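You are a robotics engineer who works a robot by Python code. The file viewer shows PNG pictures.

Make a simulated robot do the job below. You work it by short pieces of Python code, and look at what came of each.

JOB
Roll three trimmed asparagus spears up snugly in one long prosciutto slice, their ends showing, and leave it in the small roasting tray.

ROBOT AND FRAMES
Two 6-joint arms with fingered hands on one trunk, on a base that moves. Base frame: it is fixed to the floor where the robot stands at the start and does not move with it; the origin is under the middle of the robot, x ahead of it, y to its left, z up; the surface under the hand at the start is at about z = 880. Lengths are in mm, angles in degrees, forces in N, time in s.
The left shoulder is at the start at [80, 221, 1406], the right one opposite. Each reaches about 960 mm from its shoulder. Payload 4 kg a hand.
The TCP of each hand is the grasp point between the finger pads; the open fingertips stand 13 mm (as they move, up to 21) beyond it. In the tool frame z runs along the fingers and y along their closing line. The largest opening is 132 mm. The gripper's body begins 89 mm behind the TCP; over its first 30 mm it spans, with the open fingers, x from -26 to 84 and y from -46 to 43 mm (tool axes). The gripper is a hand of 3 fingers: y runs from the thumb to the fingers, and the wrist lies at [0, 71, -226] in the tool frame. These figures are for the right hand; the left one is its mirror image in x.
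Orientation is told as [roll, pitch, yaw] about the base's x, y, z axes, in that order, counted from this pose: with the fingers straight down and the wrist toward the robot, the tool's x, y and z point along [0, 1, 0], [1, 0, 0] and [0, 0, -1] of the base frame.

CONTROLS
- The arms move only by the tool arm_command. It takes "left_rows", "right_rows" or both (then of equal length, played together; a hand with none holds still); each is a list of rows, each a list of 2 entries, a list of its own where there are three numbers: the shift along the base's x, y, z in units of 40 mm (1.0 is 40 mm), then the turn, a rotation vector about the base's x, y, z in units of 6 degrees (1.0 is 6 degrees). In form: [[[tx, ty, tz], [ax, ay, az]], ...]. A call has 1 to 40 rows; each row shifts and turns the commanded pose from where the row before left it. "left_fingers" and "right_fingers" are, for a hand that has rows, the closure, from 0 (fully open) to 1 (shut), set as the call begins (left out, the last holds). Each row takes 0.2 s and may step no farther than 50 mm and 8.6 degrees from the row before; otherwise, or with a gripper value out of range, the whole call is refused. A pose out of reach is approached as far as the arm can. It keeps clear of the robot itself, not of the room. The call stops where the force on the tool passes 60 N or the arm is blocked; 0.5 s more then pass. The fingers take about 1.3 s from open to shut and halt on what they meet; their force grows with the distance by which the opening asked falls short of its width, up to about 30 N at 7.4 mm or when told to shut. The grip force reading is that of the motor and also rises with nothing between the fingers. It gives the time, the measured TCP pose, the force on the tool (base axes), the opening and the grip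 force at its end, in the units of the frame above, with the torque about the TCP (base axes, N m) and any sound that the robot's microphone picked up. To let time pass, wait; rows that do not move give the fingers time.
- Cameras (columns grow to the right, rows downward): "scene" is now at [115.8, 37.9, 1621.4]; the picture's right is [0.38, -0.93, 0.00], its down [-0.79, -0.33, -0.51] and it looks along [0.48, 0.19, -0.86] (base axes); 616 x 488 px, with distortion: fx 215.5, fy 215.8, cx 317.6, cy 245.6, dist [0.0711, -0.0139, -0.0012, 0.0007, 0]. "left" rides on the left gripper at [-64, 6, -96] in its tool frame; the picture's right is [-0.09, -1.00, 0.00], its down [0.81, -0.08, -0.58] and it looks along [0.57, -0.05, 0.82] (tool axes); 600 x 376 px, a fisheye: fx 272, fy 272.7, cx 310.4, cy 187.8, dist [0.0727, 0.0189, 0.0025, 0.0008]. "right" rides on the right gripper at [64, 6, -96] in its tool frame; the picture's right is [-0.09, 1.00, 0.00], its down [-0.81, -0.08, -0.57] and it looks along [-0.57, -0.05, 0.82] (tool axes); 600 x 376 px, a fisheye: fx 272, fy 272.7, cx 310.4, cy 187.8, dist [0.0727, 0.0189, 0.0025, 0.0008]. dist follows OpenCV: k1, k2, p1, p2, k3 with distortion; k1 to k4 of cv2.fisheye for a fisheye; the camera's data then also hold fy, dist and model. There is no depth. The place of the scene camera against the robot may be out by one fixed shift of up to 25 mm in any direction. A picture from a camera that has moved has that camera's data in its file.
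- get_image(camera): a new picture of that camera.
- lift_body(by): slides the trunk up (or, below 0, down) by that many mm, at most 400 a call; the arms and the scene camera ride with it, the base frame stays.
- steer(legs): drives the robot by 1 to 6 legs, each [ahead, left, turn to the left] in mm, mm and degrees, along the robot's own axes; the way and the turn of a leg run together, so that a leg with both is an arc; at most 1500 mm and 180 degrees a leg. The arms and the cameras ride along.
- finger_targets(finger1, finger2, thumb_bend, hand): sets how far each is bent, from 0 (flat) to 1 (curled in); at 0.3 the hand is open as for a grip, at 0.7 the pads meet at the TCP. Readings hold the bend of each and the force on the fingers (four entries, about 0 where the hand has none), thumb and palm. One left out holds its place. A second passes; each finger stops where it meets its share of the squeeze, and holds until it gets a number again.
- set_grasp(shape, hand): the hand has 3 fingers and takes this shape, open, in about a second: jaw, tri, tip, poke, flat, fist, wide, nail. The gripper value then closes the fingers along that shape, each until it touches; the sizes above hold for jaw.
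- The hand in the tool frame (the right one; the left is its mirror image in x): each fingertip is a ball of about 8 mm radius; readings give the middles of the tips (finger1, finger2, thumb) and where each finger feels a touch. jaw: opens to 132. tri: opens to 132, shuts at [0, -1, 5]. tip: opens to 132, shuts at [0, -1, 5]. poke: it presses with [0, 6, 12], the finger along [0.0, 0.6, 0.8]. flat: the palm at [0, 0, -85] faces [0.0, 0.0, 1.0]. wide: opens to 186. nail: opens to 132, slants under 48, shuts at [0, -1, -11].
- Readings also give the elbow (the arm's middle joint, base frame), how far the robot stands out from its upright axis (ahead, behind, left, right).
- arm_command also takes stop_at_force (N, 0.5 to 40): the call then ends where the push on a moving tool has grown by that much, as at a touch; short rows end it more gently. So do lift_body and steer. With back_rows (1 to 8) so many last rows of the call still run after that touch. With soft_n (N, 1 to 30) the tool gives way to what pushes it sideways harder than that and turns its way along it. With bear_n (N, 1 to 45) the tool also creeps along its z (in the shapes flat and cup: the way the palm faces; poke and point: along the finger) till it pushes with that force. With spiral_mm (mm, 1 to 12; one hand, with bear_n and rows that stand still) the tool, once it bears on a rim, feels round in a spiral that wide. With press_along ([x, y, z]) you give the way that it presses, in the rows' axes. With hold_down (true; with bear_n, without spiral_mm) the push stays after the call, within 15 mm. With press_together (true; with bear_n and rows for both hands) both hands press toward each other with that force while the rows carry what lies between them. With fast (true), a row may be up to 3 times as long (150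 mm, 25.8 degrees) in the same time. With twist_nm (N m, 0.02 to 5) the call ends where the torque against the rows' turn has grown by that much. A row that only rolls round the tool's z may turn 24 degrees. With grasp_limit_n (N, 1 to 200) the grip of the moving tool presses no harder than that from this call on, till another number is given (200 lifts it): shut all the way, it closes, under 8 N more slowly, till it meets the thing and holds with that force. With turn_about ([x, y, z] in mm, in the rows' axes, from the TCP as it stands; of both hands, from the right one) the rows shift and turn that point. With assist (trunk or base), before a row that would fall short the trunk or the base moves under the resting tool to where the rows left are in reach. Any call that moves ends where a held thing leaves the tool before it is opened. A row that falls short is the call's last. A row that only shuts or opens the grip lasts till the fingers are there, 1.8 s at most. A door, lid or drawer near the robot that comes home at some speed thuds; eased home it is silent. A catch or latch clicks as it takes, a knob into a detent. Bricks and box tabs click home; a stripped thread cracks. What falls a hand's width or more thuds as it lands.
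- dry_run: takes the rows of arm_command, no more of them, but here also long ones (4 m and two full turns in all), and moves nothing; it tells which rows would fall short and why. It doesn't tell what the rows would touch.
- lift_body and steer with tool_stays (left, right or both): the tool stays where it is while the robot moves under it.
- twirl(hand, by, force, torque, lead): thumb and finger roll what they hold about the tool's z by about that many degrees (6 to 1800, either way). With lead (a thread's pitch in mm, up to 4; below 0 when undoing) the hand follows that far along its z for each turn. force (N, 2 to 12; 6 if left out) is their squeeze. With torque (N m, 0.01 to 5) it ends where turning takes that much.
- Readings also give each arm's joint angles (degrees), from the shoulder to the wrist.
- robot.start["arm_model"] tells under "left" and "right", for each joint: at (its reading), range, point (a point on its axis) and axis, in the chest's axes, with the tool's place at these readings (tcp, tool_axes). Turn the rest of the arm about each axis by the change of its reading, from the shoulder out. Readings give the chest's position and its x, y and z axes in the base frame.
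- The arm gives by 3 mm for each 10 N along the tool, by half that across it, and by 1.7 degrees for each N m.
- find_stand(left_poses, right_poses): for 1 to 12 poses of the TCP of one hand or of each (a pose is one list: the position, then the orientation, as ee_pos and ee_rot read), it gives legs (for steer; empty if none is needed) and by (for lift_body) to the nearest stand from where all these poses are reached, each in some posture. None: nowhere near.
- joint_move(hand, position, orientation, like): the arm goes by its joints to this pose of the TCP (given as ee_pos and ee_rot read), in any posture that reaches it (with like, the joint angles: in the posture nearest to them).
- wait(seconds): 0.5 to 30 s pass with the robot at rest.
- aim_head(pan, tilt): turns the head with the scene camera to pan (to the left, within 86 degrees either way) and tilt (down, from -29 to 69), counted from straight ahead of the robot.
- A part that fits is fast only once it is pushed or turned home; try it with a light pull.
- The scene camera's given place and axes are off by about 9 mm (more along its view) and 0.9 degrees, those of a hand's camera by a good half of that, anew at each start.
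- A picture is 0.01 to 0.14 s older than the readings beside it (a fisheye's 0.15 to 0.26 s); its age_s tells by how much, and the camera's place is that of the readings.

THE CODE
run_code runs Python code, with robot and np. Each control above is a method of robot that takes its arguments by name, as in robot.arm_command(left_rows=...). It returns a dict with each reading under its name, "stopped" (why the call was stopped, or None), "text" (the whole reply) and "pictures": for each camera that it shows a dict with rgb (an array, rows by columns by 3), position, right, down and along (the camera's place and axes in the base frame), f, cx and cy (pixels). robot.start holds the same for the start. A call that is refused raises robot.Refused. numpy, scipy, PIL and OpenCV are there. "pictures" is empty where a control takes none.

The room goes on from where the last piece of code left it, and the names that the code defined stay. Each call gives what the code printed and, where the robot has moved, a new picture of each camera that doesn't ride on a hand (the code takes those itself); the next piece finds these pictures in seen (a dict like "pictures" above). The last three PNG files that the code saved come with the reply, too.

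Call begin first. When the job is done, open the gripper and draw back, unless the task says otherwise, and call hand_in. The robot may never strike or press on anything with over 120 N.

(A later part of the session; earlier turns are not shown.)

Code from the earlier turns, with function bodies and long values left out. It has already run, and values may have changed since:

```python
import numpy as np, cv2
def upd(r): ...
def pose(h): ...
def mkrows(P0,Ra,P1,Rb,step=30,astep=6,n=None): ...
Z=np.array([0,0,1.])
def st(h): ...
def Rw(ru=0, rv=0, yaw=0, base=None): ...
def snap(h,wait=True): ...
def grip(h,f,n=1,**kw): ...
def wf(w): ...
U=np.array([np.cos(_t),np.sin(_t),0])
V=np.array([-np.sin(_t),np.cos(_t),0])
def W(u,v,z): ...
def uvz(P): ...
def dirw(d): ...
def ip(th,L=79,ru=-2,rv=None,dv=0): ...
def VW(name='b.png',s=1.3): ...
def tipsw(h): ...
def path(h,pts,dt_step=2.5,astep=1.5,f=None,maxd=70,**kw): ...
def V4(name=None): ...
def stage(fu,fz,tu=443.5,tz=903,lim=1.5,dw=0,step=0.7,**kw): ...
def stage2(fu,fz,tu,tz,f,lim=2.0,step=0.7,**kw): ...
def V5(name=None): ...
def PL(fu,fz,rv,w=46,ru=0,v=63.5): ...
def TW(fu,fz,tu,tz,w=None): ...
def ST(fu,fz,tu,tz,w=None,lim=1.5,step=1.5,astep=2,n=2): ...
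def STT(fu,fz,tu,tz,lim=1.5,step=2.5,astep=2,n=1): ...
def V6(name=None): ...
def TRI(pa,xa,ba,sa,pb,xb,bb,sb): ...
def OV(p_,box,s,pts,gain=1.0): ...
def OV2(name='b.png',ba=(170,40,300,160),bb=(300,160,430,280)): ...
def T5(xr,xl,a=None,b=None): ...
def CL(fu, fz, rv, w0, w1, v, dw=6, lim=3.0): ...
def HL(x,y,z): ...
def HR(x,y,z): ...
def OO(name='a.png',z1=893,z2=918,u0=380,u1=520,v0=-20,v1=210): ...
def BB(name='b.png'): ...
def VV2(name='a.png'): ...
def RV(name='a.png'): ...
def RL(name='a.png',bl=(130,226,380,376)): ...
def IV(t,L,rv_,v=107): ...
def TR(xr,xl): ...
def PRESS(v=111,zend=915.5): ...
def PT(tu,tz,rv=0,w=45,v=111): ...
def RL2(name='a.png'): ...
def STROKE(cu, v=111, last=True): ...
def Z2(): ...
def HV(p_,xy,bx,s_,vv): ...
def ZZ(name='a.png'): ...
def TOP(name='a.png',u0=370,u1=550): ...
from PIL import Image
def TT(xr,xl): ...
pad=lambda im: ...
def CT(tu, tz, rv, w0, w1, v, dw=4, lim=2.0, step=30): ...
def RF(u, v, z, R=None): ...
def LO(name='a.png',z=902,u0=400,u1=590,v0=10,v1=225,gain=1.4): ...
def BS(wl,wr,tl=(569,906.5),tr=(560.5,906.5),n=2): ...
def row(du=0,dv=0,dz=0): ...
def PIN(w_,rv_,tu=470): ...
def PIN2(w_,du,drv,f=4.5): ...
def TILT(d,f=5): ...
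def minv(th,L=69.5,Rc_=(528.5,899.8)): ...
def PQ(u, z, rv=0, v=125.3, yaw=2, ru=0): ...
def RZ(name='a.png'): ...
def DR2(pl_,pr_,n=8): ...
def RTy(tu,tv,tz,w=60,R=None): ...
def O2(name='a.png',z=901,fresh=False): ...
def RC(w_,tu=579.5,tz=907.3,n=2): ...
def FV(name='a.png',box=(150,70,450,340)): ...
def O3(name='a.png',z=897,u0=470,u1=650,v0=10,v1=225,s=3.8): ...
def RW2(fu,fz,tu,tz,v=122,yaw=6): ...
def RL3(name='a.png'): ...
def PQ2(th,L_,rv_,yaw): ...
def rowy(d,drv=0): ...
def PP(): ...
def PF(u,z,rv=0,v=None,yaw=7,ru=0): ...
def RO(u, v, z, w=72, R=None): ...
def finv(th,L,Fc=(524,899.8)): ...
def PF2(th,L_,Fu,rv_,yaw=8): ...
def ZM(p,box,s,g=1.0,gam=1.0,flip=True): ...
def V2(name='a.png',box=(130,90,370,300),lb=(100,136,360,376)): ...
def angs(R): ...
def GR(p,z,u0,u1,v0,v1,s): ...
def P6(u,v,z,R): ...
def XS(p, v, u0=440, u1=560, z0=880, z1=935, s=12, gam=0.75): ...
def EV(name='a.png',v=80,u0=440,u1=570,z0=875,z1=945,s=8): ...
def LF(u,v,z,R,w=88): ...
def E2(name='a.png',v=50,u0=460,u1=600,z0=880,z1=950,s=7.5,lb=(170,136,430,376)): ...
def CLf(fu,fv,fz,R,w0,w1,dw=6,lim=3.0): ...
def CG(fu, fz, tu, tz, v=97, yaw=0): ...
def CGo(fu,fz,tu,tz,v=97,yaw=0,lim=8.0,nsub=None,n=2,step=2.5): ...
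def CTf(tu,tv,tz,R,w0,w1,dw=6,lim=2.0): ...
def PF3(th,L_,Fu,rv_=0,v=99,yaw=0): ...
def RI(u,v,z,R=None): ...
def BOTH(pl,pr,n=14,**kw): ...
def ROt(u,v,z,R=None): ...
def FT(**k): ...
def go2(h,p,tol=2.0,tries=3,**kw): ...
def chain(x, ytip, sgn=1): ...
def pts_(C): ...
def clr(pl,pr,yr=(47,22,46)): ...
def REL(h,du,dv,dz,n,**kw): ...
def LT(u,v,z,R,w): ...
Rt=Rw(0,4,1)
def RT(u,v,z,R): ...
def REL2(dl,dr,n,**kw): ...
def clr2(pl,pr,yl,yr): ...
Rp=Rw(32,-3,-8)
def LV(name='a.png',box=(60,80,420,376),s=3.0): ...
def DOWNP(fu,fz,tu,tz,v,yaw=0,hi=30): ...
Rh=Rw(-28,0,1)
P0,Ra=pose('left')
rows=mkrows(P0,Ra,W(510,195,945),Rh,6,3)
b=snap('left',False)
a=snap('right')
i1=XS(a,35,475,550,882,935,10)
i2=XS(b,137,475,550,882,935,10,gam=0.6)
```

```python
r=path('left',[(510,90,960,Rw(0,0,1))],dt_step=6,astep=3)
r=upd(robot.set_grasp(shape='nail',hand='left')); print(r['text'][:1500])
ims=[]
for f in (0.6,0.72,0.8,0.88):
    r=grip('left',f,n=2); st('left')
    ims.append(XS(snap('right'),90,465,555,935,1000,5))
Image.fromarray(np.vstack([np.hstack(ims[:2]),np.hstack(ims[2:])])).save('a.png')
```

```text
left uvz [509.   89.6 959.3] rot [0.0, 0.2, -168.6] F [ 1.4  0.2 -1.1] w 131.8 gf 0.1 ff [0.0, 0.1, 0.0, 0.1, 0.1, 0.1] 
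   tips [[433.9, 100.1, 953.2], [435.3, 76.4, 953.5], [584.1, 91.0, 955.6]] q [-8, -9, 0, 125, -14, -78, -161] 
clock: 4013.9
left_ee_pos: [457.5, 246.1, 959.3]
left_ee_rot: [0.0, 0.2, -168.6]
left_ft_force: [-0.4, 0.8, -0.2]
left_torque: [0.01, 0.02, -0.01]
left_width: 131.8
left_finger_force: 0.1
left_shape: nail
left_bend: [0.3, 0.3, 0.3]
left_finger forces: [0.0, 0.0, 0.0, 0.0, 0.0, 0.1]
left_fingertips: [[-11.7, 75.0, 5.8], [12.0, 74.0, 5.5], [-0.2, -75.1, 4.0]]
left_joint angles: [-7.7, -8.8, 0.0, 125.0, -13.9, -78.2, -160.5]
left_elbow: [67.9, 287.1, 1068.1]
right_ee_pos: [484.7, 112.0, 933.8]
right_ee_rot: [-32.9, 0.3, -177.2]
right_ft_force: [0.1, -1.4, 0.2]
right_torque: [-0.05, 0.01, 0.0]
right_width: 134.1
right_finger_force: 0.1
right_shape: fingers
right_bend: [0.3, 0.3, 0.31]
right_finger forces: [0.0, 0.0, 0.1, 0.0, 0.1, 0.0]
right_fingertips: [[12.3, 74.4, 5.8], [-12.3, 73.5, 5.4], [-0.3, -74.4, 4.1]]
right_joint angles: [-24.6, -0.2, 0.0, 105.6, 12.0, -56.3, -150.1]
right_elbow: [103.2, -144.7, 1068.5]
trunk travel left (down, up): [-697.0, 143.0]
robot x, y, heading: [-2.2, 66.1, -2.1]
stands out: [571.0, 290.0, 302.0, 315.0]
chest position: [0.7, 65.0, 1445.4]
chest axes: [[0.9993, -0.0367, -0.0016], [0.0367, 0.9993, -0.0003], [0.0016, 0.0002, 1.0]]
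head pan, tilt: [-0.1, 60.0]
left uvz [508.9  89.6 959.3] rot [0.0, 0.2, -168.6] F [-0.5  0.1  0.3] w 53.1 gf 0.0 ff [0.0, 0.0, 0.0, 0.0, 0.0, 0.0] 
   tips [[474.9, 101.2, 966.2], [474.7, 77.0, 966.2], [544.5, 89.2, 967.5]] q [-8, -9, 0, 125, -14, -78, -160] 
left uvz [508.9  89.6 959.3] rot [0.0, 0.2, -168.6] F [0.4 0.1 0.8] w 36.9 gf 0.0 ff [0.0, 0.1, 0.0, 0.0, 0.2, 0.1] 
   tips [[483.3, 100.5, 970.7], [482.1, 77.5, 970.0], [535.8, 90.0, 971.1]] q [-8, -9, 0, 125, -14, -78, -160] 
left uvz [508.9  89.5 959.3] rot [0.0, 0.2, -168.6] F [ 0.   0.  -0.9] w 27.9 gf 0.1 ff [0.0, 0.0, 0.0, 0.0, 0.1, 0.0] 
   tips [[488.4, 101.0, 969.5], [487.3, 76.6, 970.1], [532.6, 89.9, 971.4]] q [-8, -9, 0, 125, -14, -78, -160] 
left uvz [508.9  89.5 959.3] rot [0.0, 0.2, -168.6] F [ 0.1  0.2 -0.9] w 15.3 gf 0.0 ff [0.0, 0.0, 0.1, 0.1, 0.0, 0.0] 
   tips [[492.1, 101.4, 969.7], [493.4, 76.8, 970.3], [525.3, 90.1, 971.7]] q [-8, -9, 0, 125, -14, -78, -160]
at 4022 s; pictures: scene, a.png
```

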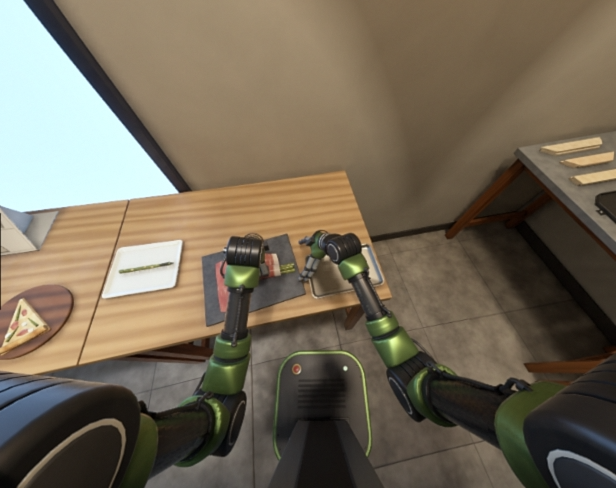

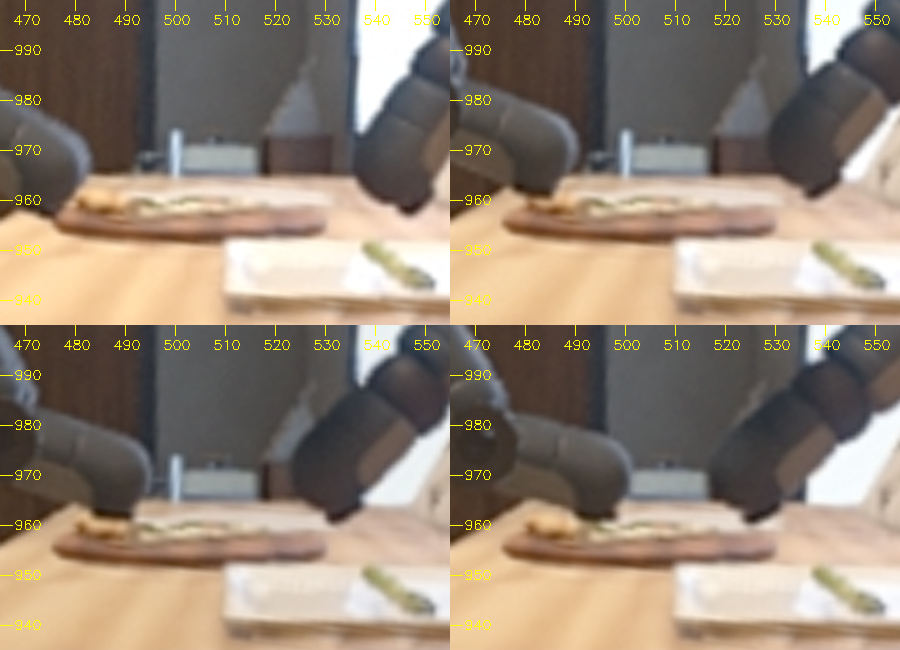

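```python
r=upd(robot.set_grasp(shape='jaw',hand='left'))
DOWNP(470,903.5,546,905.5,80,hi=36)
CGo(478,903,545,905,v=80,lim=2.5,step=1.5)
CGo(483,904.5,543,905,v=80,lim=2.5,step=1.5)
CGo(486,907,540,905,v=80,lim=2.5,step=1.5)
E2('a.png',v=42,u0=460,u1=600)
```

```text
left uvz [507.7  79.4 944.8] rot [0.2, 0.7, -169.4] F [ 0.4  0.4 -0.3] w 130.6 gf 0.1 ff [0.0, 0.0, 0.0, 0.0, 0.0, 0.0] 
   tips [[433.7, 91.6, 939.0], [433.9, 67.3, 938.5], [583.3, 80.1, 941.5]] q [-9, -10, 0, 123, -14, -75, -159] 
left uvz [507.7  82.2 909.7] rot [-0.3, 0.9, -169.5] F [-0.5 -0.4  0.2] w 58.8 gf 0.1 ff [0.0, 0.0, 0.0, 0.1, 0.0, 0.0] 
   tips [[470.3, 94.1, 905.0], [471.2, 69.4, 902.3], [545.1, 82.3, 906.9]] q [-10, -11, 0, 118, -16, -69, -157] 
None
F [478.1  78.6 904.2] T [543.3  78.2 906.6] w 49.3 [0.0, 0.0, 0.1, 0.1, 0.0, 0.1] [0.1, 0.6, -0.6]
F [481.7  80.2 904.3] T [541.8  80.3 904.2] w 41.8 [0.0, 0.0, 0.1, 0.0, 0.0, 0.0] [0.1, -0.6, 1.3]
F [487.1  79.2 906.8] T [537.5  78.8 905.2] w 33.2 [0.0, 0.0, 0.0, 0.1, 0.1, 0.0] [-1.0, 0.0, 0.0]
at 4035 s; pictures: scene, a.png
```

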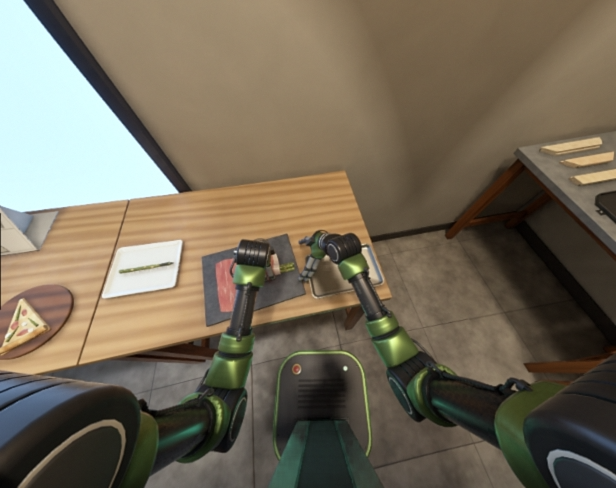

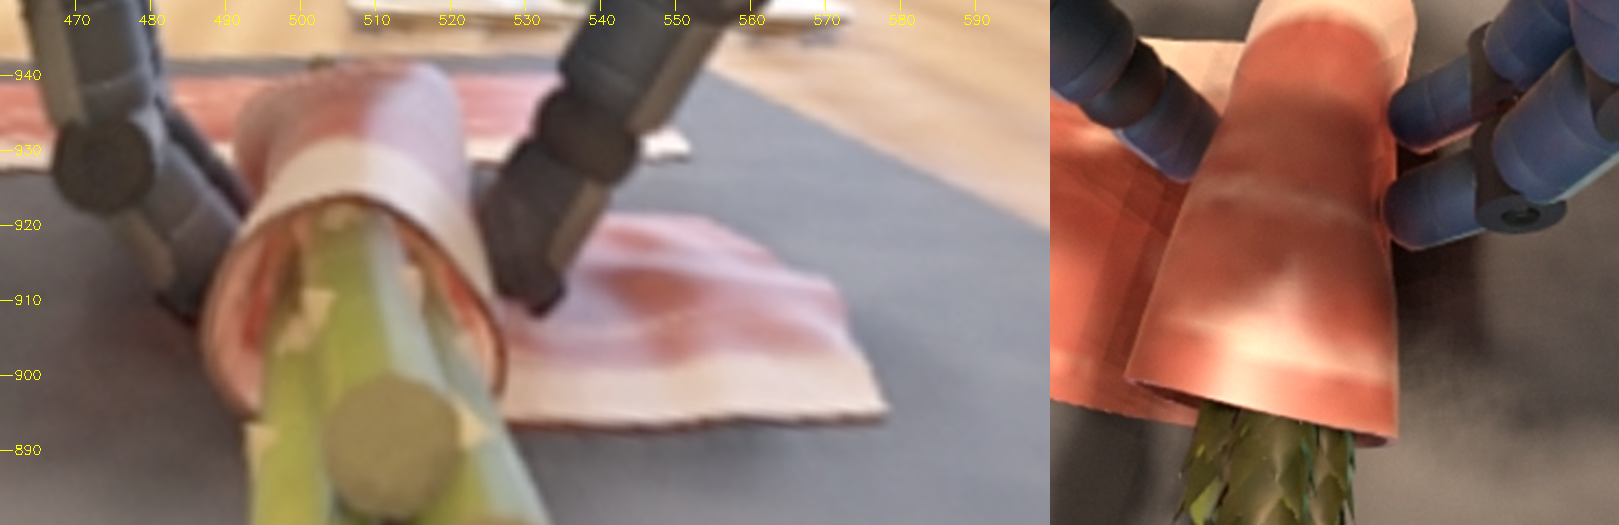

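```python
CGo(487.5,906.6,532.5,904.2,v=80,lim=2.5,step=1.5)
CGo(489,906.3,529,904.2,v=80,lim=2.5,step=1.5)
st('left')
E2('a.png',v=42,u0=460,u1=600)
```

```text
F [485.2  81.1 907. ] T [532.8  81.6 905.4] w 31.1 [0.0, 0.0, 0.0, 0.0, 0.0, 0.1] [1.0, -1.2, 0.5]
F [485.2  78.7 905.1] T [532.8  79.1 902.9] w 31.3 [0.0, 0.0, 0.1, 0.1, 0.0, 0.1] [-0.6, 1.1, 2.9]
left uvz [508.8  78.6 908.6] rot [0.2, -4.2, -169.6] F [-0.4  1.2  2.9] w 31.3 gf 2.3 ff [0.0, 0.0, 0.1, 0.1, 0.0, 0.1] 
   tips [[485.2, 91.1, 905.4], [485.3, 66.3, 904.8], [532.8, 79.1, 902.9]] q [-8, -8, 0, 116, -12, -75, -160]
at 4038 s; pictures: scene, a.png
```

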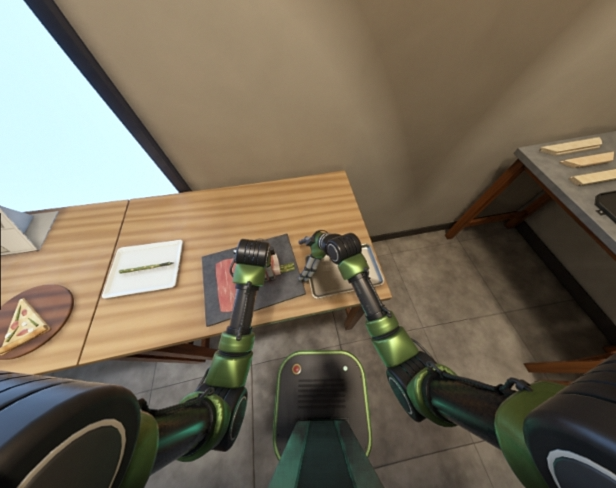

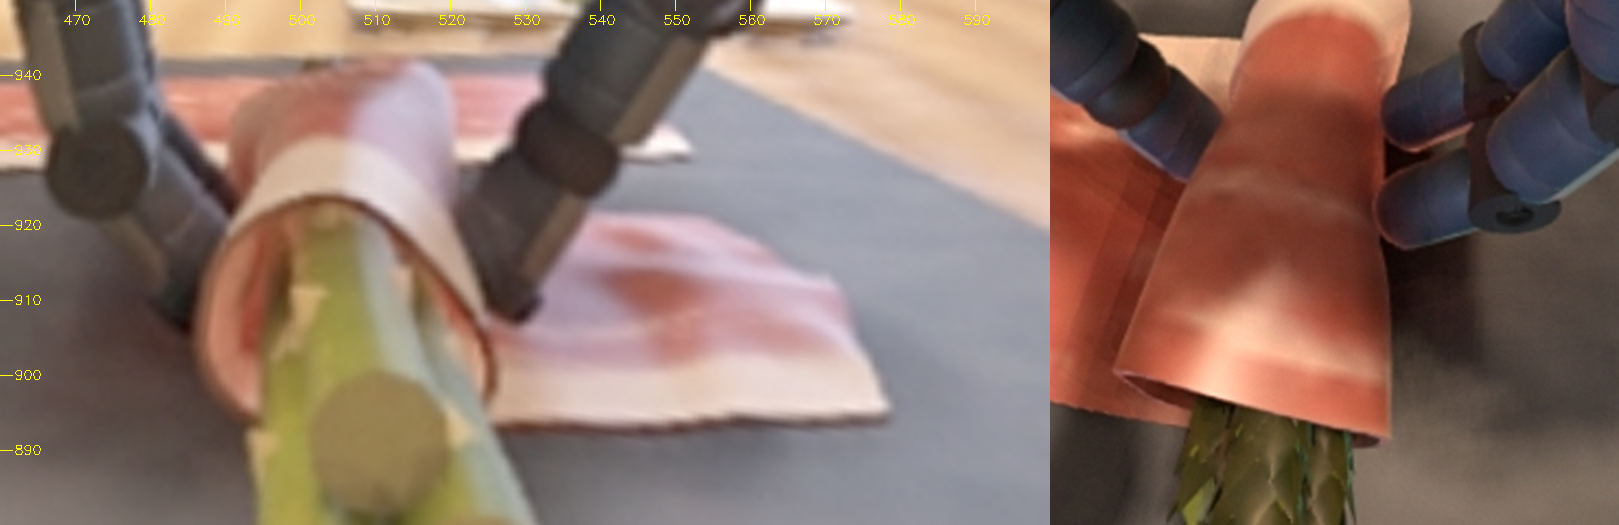

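```python
def ROT(h,deg,pt,n,d=(0,0,0),hold=2,**kw):
    P0,_=pose(h); ab=W(*pt)-P0
    sh=(d[0]*U+d[1]*V+d[2]*Z)/n/40; rv_=V*deg/n/6
    rows=[[[float(x) for x in sh],[float(x) for x in rv_]]]*n+[[[0,0,0],[0,0,0]]]*hold
    r=upd(robot.arm_command(**{h+'_rows':rows},turn_about=[float(x) for x in ab],**kw)); st(h)
    if r['stopped']: print(r['stopped'])
    return r
r=ROT('left',-8,(485.2,79,905.1),6)
E2('a.png',v=42,u0=460,u1=600)
```

```text
left uvz [509.5  78.9 911.3] rot [0.4, 3.4, -169.5] F [-0.4  0.3  0.3] w 30.3 gf 1.9 ff [0.1, 0.1, 0.1, 0.1, 0.0, 0.0] 
   tips [[486.4, 91.3, 904.9], [487.0, 67.4, 904.7], [532.4, 78.6, 908.3]] q [-10, -12, 0, 119, -16, -66, -156]
at 4041 s; pictures: scene, a.png
```

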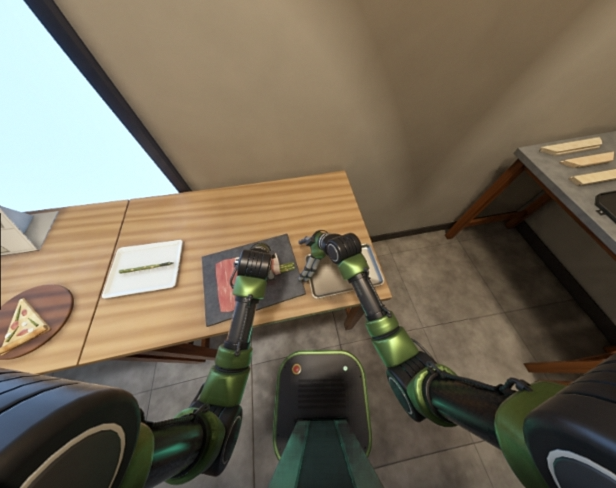

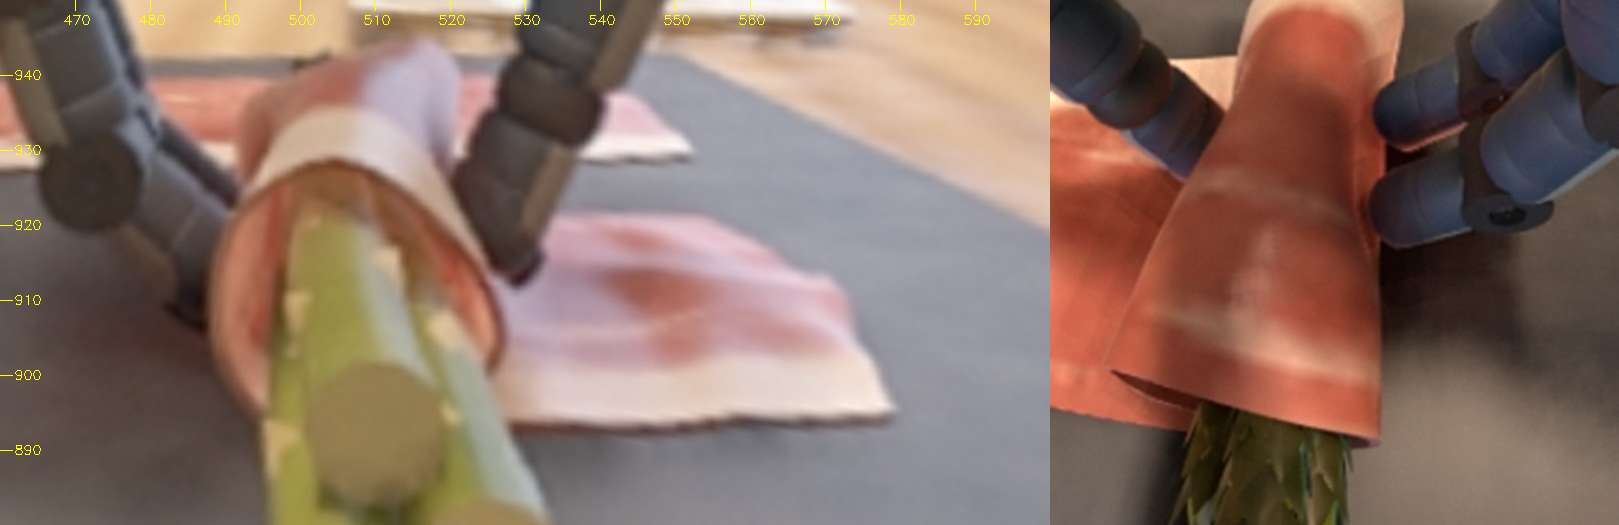

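```python
r=ROT('left',8,(486.5,79,905),6)
a1=XS(snap('right'),42,470,550,880,945,8)
CGo(485.5,906,537,904.6,v=80,lim=2.5,step=1.5)
CGo(483,906,544,906,v=80,lim=2.5,step=1.5)
a2=XS(snap('right'),42,470,550,880,945,8)
Image.fromarray(np.hstack([a1,a2])).save('b.png')
E2('a.png',v=42,u0=460,u1=600)
```

```text
left uvz [509.8  79.9 909.8] rot [0.1, -4.2, -169.4] F [-0.  -0.1  2.7] w 29.1 gf 3.0 ff [0.0, 0.0, 0.1, 0.0, 0.1, 0.0] 
   tips [[487.3, 92.3, 905.6], [487.3, 67.9, 906.7], [533.3, 80.4, 903.7]] q [-8, -8, 0, 116, -12, -75, -160] 
F [485.2  78.  906. ] T [536.5  78.  904.5] w 34.1 [0.1, 0.0, 0.1, 0.0, 0.1, 0.1] [-0.2, 0.9, 0.7]
F [483.4  80.8 904.8] T [543.1  79.9 906.5] w 42.3 [0.0, 0.0, 0.0, 0.0, 0.1, 0.0] [0.1, 1.0, 0.1]
at 4047 s; pictures: scene, b.png, a.png
```

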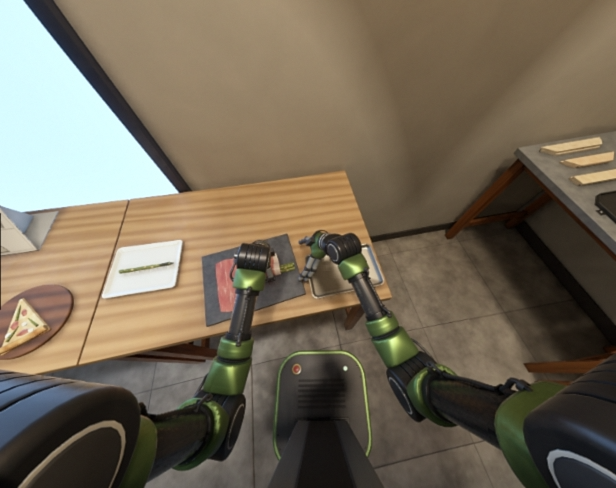

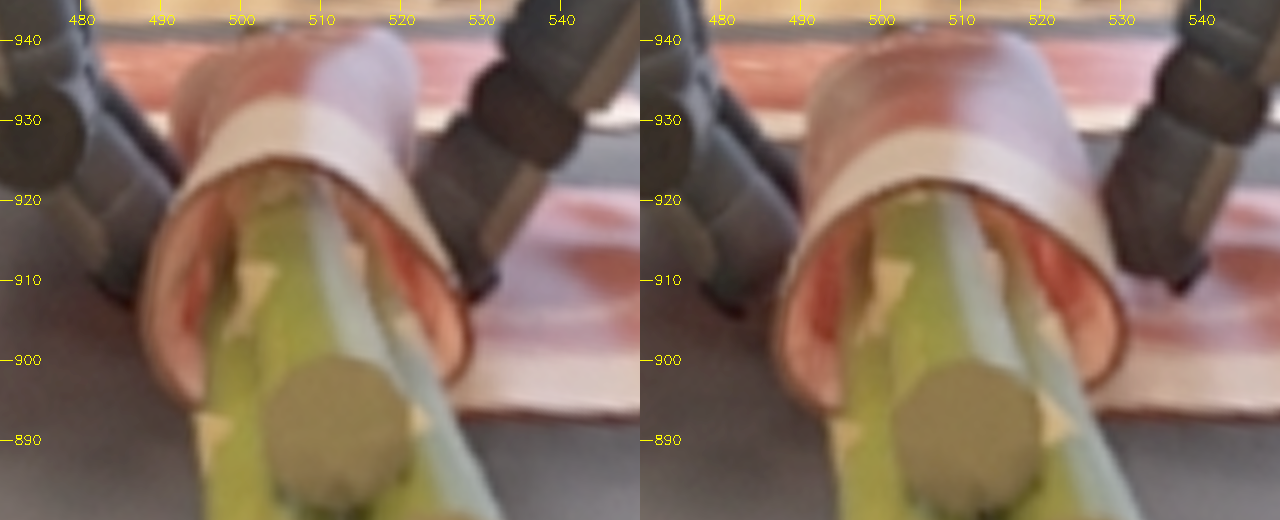

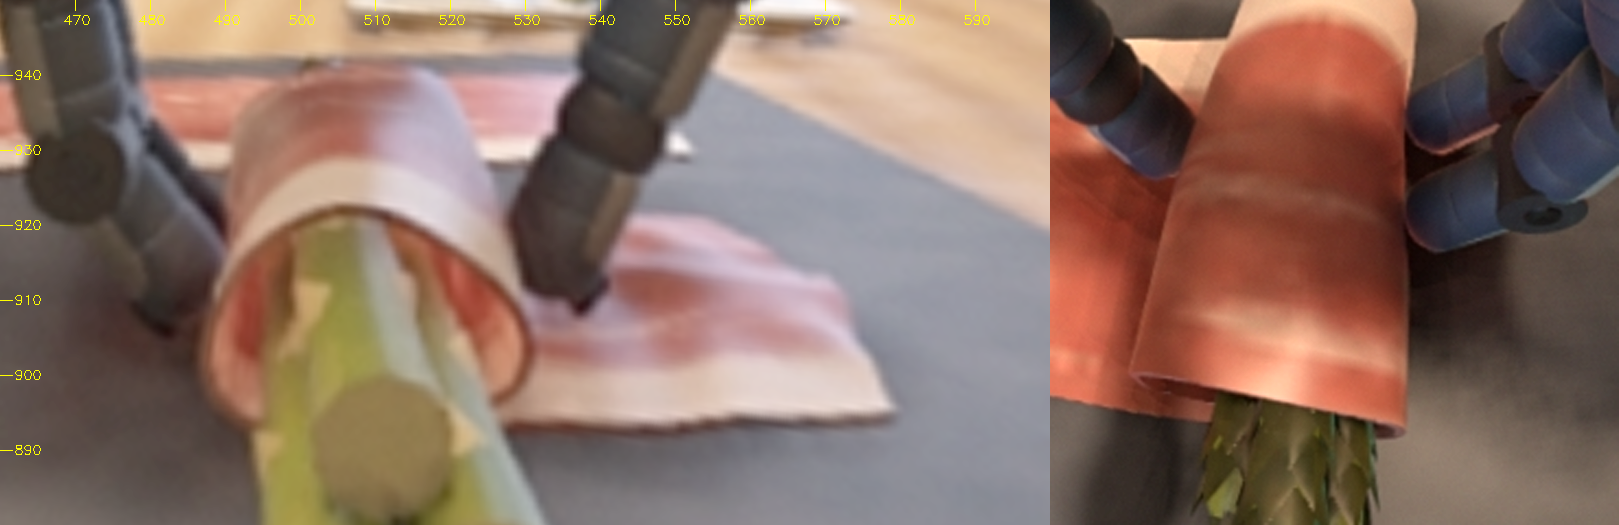

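```python
CGo(470,907,546,907,v=83,lim=8,step=2)
CGo(450,909,546,906.5,v=85,lim=8,step=2)
p=LT(545,85,906,Rt,100); r=upd(robot.arm_command(left_rows=mkrows(*pose('left'),W(*p[:3]),p[3],1.5,2)+[[[0,0,0],[0,0,0]]]*2,left_fingers=float(wf(100)))); st('left')
print(np.round(ROt(600,87,925,Rp)[:3],1), np.round(ROt(574,87,901,Rp)[:3],1))
E2('a.png',v=42,u0=460,u1=600)
```

```text
F [470.   81.8 909.1] T [545.7  82.4 909.2] w 58.0 [0.1, 0.0, 0.0, 0.1, 0.1, 0.1] [0.4, -0.2, -0.2]
F [450.8  85.2 907.9] T [546.7  84.7 906.3] w 78.4 [0.0, 0.0, 0.0, 0.1, 0.1, 0.1] [0.0, 0.5, 0.0]
left uvz [486.8  82.2 914. ] rot [0.0, -4.2, -168.1] F [0.  0.  0.4] w 100.4 gf 0.1 ff [0.1, 0.0, 0.1, 0.1, 0.0, 0.1] 
   tips [[428.7, 92.1, 912.2], [428.6, 68.7, 913.3], [545.5, 83.8, 905.1]] q [-9, -11, 0, 120, -14, -76, -157] 
[674.   84.  940.3] [648.   84.  916.3]
at 4055 s; pictures: scene, a.png
```

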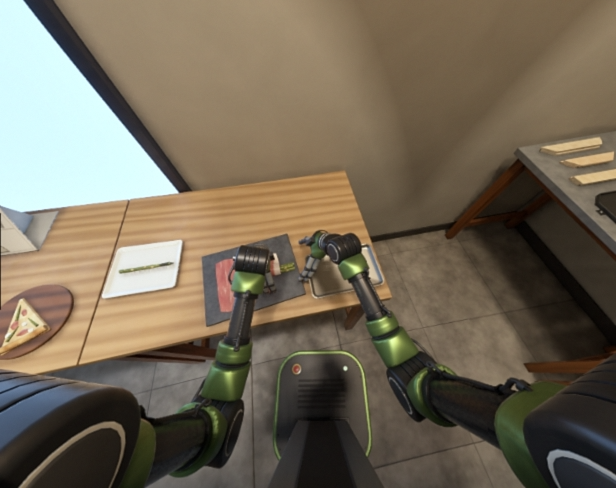

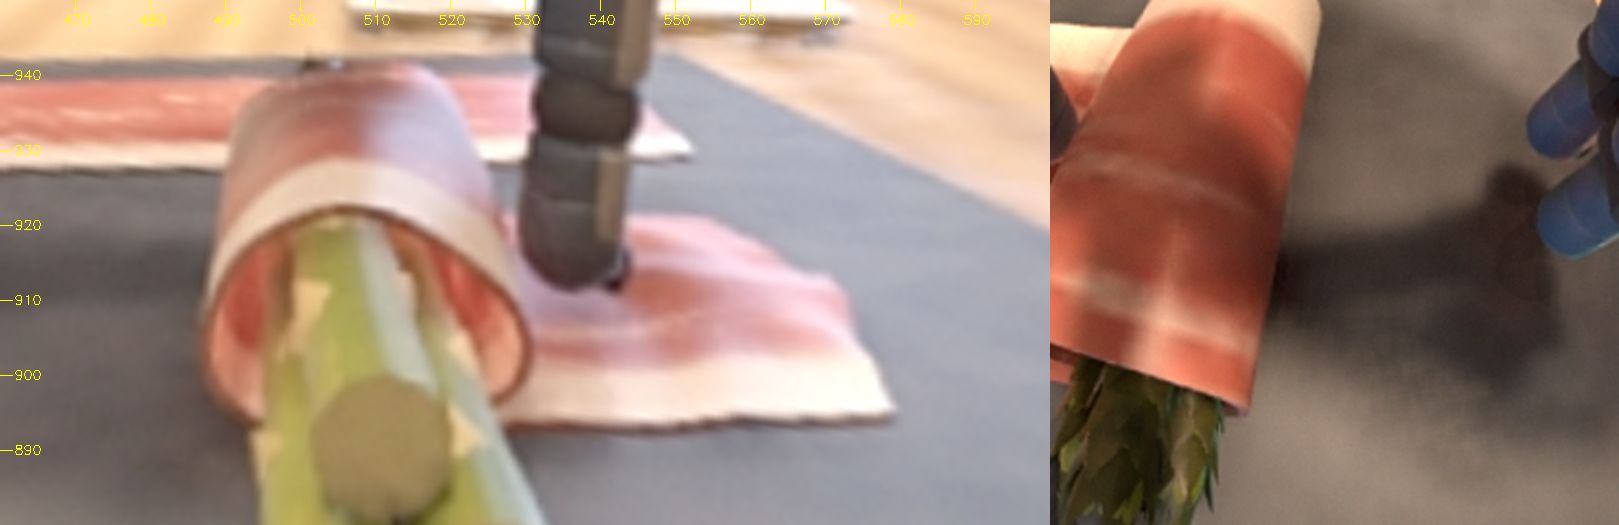

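```python
r=REL('left',0,1.5,-2.5,3)
ims=[]
for d in (-7,-6,-5):
    r=REL('left',d,0,0,int(abs(d)))
    r=grip('left',wf(100),n=1)
    ims.append(XS(snap('right'),42,470,590,878,940,6.5))
st('left')
ims.append(ims[0]*0)
Image.fromarray(np.vstack([np.hstack(ims[:2]),np.hstack(ims[2:])])).save('b.png')
O3('a.png',z=900,u0=460,u1=610,v0=-30,v1=190,s=3.2)
```

```text
left uvz [487.6  84.4 912.6] rot [0.0, -4.2, -168.1] F [ 0.1 -0.4 -1.3] w 100.4 gf 0.1 ff [0.1, 0.1, 0.0, 0.0, 0.0, 0.0] 
   tips [[429.5, 94.3, 910.8], [429.4, 70.9, 911.9], [546.3, 85.9, 903.7]] q [-9, -11, 0, 120, -14, -75, -158] 
left uvz [480.2  84.9 911.6] rot [0.0, -4.2, -168.1] F [-0.9 -0.   0. ] w 100.4 gf 0.0 ff [0.0, 0.0, 0.0, 0.0, 0.0, 0.0] 
   tips [[422.1, 94.8, 909.8], [422.0, 71.3, 910.9], [538.9, 86.4, 902.7]] q [-9, -12, 0, 121, -14, -75, -157] 
left uvz [474.7  83.6 912.1] rot [0.0, -4.2, -168.1] F [ 0.5  0.2 -0.1] w 100.9 gf 0.0 ff [0.0, 0.0, 0.0, 0.0, 0.1, 0.1] 
   tips [[416.5, 93.4, 910.3], [416.5, 70.0, 911.4], [533.3, 85.1, 903.2]] q [-10, -13, 0, 121, -14, -75, -157] 
left uvz [469.   85.9 910.8] rot [0.0, -4.2, -168.1] F [0.5 0.  0.3] w 101.0 gf 0.0 ff [0.0, 0.1, 0.0, 0.0, 0.0, 0.0] 
   tips [[410.9, 95.8, 909.0], [410.8, 72.4, 910.1], [529.1, 87.8, 902.1]] q [-10, -14, 0, 122, -14, -75, -156] 
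left uvz [469.   85.9 910.7] rot [0.0, -4.2, -168.1] F [0.2 0.7 0.2] w 100.1 gf 0.0 ff [0.0, 0.1, 0.0, 0.0, 0.0, 0.1] 
   tips [[410.9, 95.8, 908.9], [410.8, 72.4, 910.0], [526.3, 87.9, 901.7]] q [-10, -14, 0, 122, -14, -75, -156]
at 4063 s; pictures: scene, b.png, a.png
```

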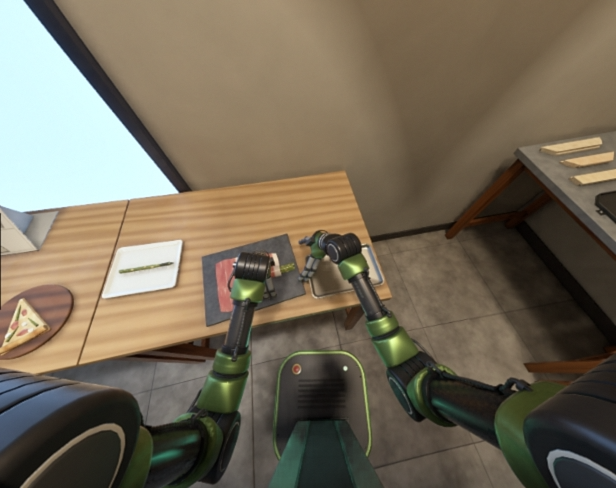

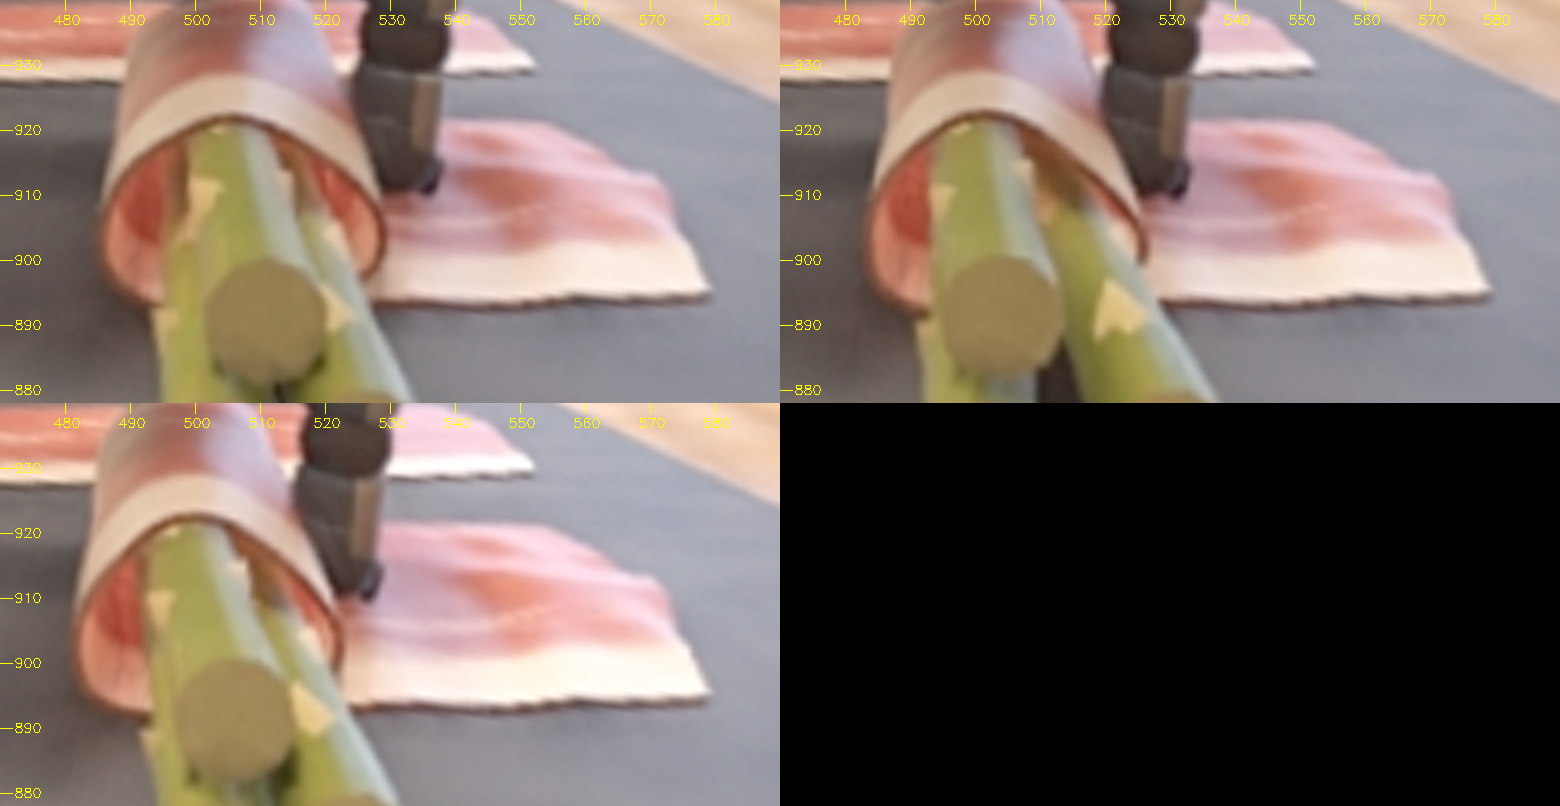

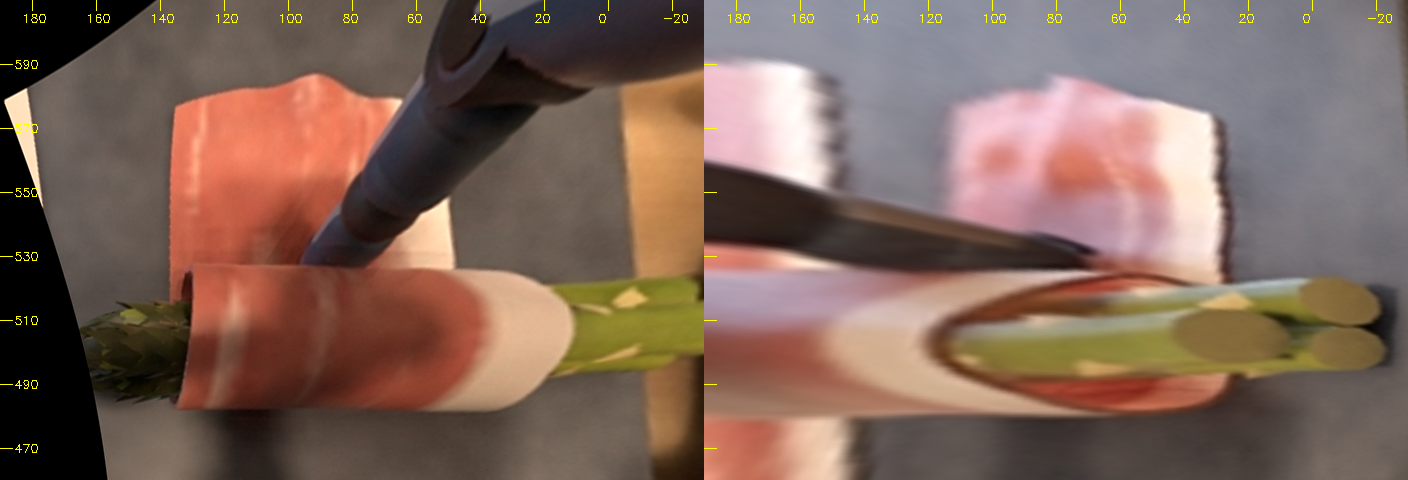

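```python
def HOLD(h,n=2):
    return upd(robot.arm_command(**{h+'_rows':[[[0,0,0],[0,0,0]]]*n}))
def XX(v=42,u0=465,u1=585,s=6.5): return XS(snap('right'),v,u0,u1,878,940,s)
def G4(ims,name='b.png'):
    ims=list(ims)
    while len(ims)%2: ims.append(ims[0]*0)
    Image.fromarray(np.vstack([np.hstack(ims[i:i+2]) for i in range(0,len(ims),2)])).save(name)
ims=[]
r=REL('left',11,0,1,6); ims.append(XX())
r=REL('left',0,-22,0,8)
r=REL('left',-9,0,-0.5,8); HOLD('left',1); ims.append(XX())
r=REL('left',-5,0,0,5); HOLD('left',1); ims.append(XX())
r=REL('left',-4,0,0,4); HOLD('left',1); ims.append(XX())
G4(ims); st('left')
O3('a.png',z=900,u0=460,u1=610,v0=-30,v1=190,s=3.2)
```

```text
left uvz [479.2  84.5 913.5] rot [0.1, -4.3, -168.1] F [-1.   0.6  0.1] w 99.6 gf 0.1 ff [0.1, 0.0, 0.0, 0.1, 0.1, 0.1] 
   tips [[421.1, 94.4, 911.8], [421.0, 71.0, 912.9], [536.5, 86.5, 904.4]] q [-9, -12, 0, 121, -14, -76, -157] 
left uvz [479.4  63.5 912.2] rot [0.1, -4.0, -168.0] F [-0.4  0.7  0.4] w 99.6 gf 0.1 ff [0.0, 0.0, 0.0, 0.0, 0.1, 0.0] 
   tips [[421.2, 73.2, 910.2], [421.2, 49.8, 911.3], [536.7, 65.6, 903.4]] q [-13, -11, 0, 119, -16, -76, -154] 
left uvz [471.4  63.1 911.6] rot [0.1, -4.0, -168.0] F [ 0.8 -0.2 -0.1] w 99.6 gf 0.2 ff [0.1, 0.0, 0.0, 0.0, 0.1, 0.1] 
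   tips [[413.2, 72.9, 909.6], [413.2, 49.5, 910.7], [528.7, 65.2, 902.8]] q [-14, -12, 0, 120, -16, -76, -153] 
left uvz [464.5  62.4 912.3] rot [0.1, -4.0, -168.0] F [0.2 0.1 0.7] w 100.2 gf 0.1 ff [0.0, 0.0, 0.1, 0.0, 0.0, 0.0] 
   tips [[406.4, 72.2, 910.3], [406.4, 48.8, 911.4], [521.8, 64.5, 903.5]] q [-14, -13, 0, 121, -17, -76, -152] 
left uvz [461.8  61.8 912.7] rot [0.1, -4.0, -168.0] F [ 0.5 -0.5  0.2] w 97.5 gf 0.2 ff [0.1, 0.1, 0.0, 0.1, 0.0, 0.0] 
   tips [[403.6, 71.6, 910.7], [403.6, 48.2, 911.8], [520.2, 63.1, 905.9]] q [-15, -13, 0, 122, -17, -76, -152] 
left uvz [461.9  61.8 912.7] rot [0.1, -4.0, -168.0] F [ 0.6  0.2 -0.1] w 100.3 gf 0.1 ff [0.0, 0.1, 0.0, 0.1, 0.0, 0.0] 
   tips [[403.7, 71.6, 910.7], [403.7, 48.2, 911.8], [520.3, 63.4, 904.6]] q [-15, -13, 0, 122, -17, -76, -152]
at 4076 s; pictures: scene, b.png, a.png
```

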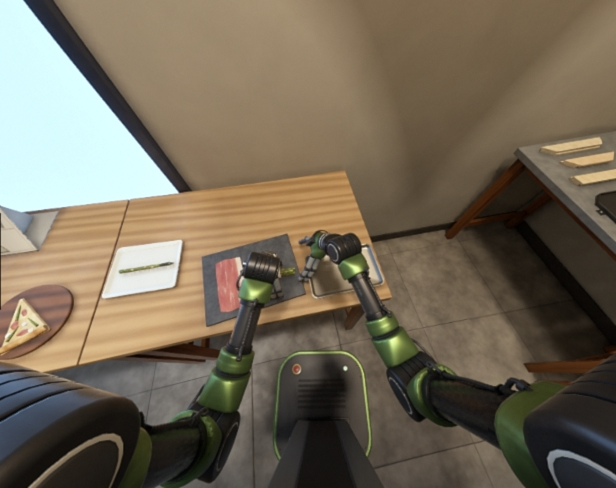

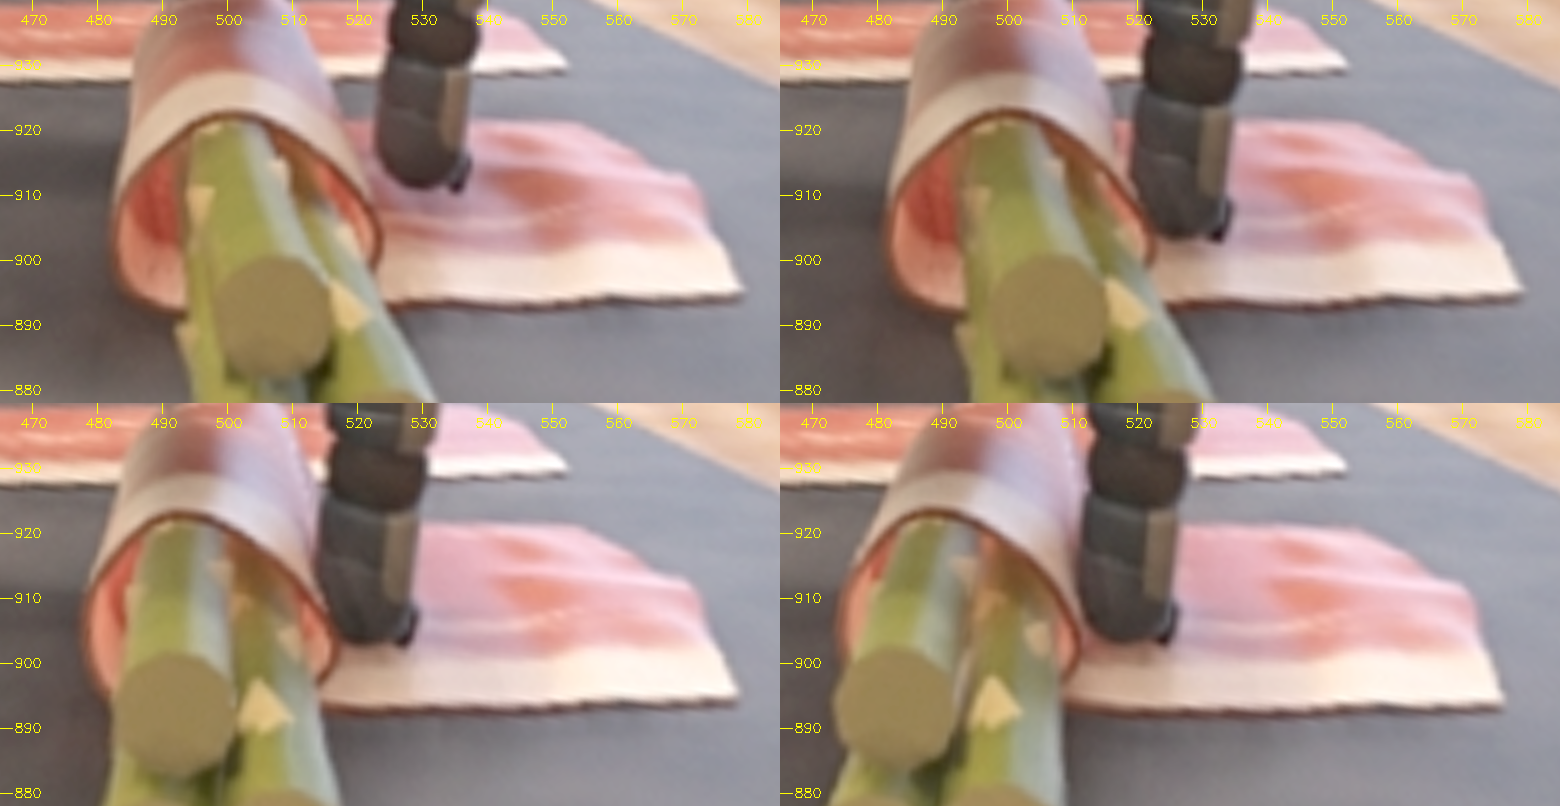

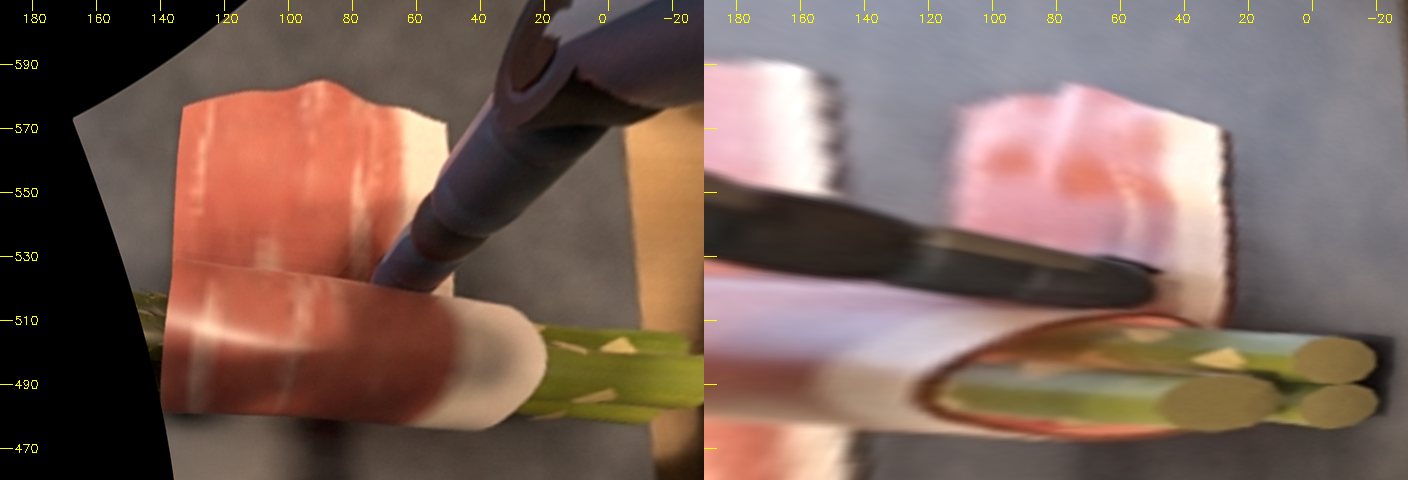

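```python
ims=[]
r=REL('left',6,0,0,4); r=REL('left',11,0,0,4); ims.append(XX())
r=REL('left',0,36,-1,10)
r=REL('left',-8,0,-0.5,8); HOLD('left',1); ims.append(XX())
r=REL('left',-5,0,0,5); HOLD('left',1); ims.append(XX())
r=REL('left',-4,0,0,4); HOLD('left',1); ims.append(XX())
G4(ims); st('left')
O3('a.png',z=900,u0=460,u1=610,v0=-30,v1=190,s=3.2)
```

```text
left uvz [468.1  62.6 912.1] rot [0.1, -4.0, -168.0] F [-0.2  0.5 -0.1] w 100.9 gf 0.2 ff [0.0, 0.1, 0.0, 0.0, 0.0, 0.0] 
   tips [[410.0, 72.4, 910.1], [410.0, 49.0, 911.2], [528.6, 63.5, 903.7]] q [-14, -12, 0, 121, -16, -76, -152] 
left uvz [478.7  61.3 912.1] rot [0.0, -4.2, -168.1] F [ 0.7 -0.   0.2] w 100.9 gf 0.0 ff [0.0, 0.0, 0.1, 0.1, 0.0, 0.1] 
   tips [[420.5, 71.2, 910.3], [420.5, 47.8, 911.4], [539.1, 62.1, 903.5]] q [-13, -11, 0, 120, -16, -76, -153] 
left uvz [477.3  97.1 911.6] rot [0.3, -4.1, -168.1] F [-1.  -0.3 -0.1] w 100.1 gf 0.2 ff [0.1, 0.0, 0.0, 0.0, 0.0, 0.0] 
   tips [[419.1, 107.0, 909.7], [419.1, 83.6, 910.8], [536.2, 98.9, 903.9]] q [-7, -13, 0, 122, -12, -74, -159] 
left uvz [470.9  99.  911.4] rot [0.2, -4.1, -168.1] F [0.9 0.5 0.7] w 99.9 gf 0.0 ff [0.1, 0.1, 0.1, 0.1, 0.0, 0.0] 
   tips [[412.8, 108.9, 909.5], [412.7, 85.5, 910.6], [529.9, 100.8, 903.7]] q [-8, -14, 0, 122, -13, -74, -159] 
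left uvz [465.8  97.8 910. ] rot [0.2, -4.1, -168.1] F [-0.3  0.5  1.2] w 99.9 gf 0.1 ff [0.0, 0.1, 0.1, 0.1, 0.0, 0.1] 
   tips [[407.7, 107.7, 908.1], [407.6, 84.3, 909.2], [524.8, 99.6, 902.3]] q [-8, -15, 0, 123, -13, -74, -158] 
left uvz [461.9  98.  909.4] rot [0.2, -4.0, -168.1] F [ 0.1 -0.1 -0.2] w 98.3 gf 0.1 ff [0.0, 0.0, 0.0, 0.0, 0.0, 0.0] 
   tips [[403.7, 107.9, 907.4], [403.7, 84.5, 908.5], [520.9, 99.9, 901.8]] q [-8, -16, 0, 123, -13, -74, -158] 
left uvz [461.8  97.9 909.8] rot [0.2, -4.0, -168.1] F [0.2 0.3 1.2] w 100.7 gf 0.0 ff [0.0, 0.0, 0.0, 0.0, 0.0, 0.1] 
   tips [[403.6, 107.8, 907.8], [403.6, 84.4, 908.9], [520.8, 99.8, 902.2]] q [-8, -16, 0, 123, -13, -74, -158]
at 4093 s; pictures: scene, b.png, a.png
```

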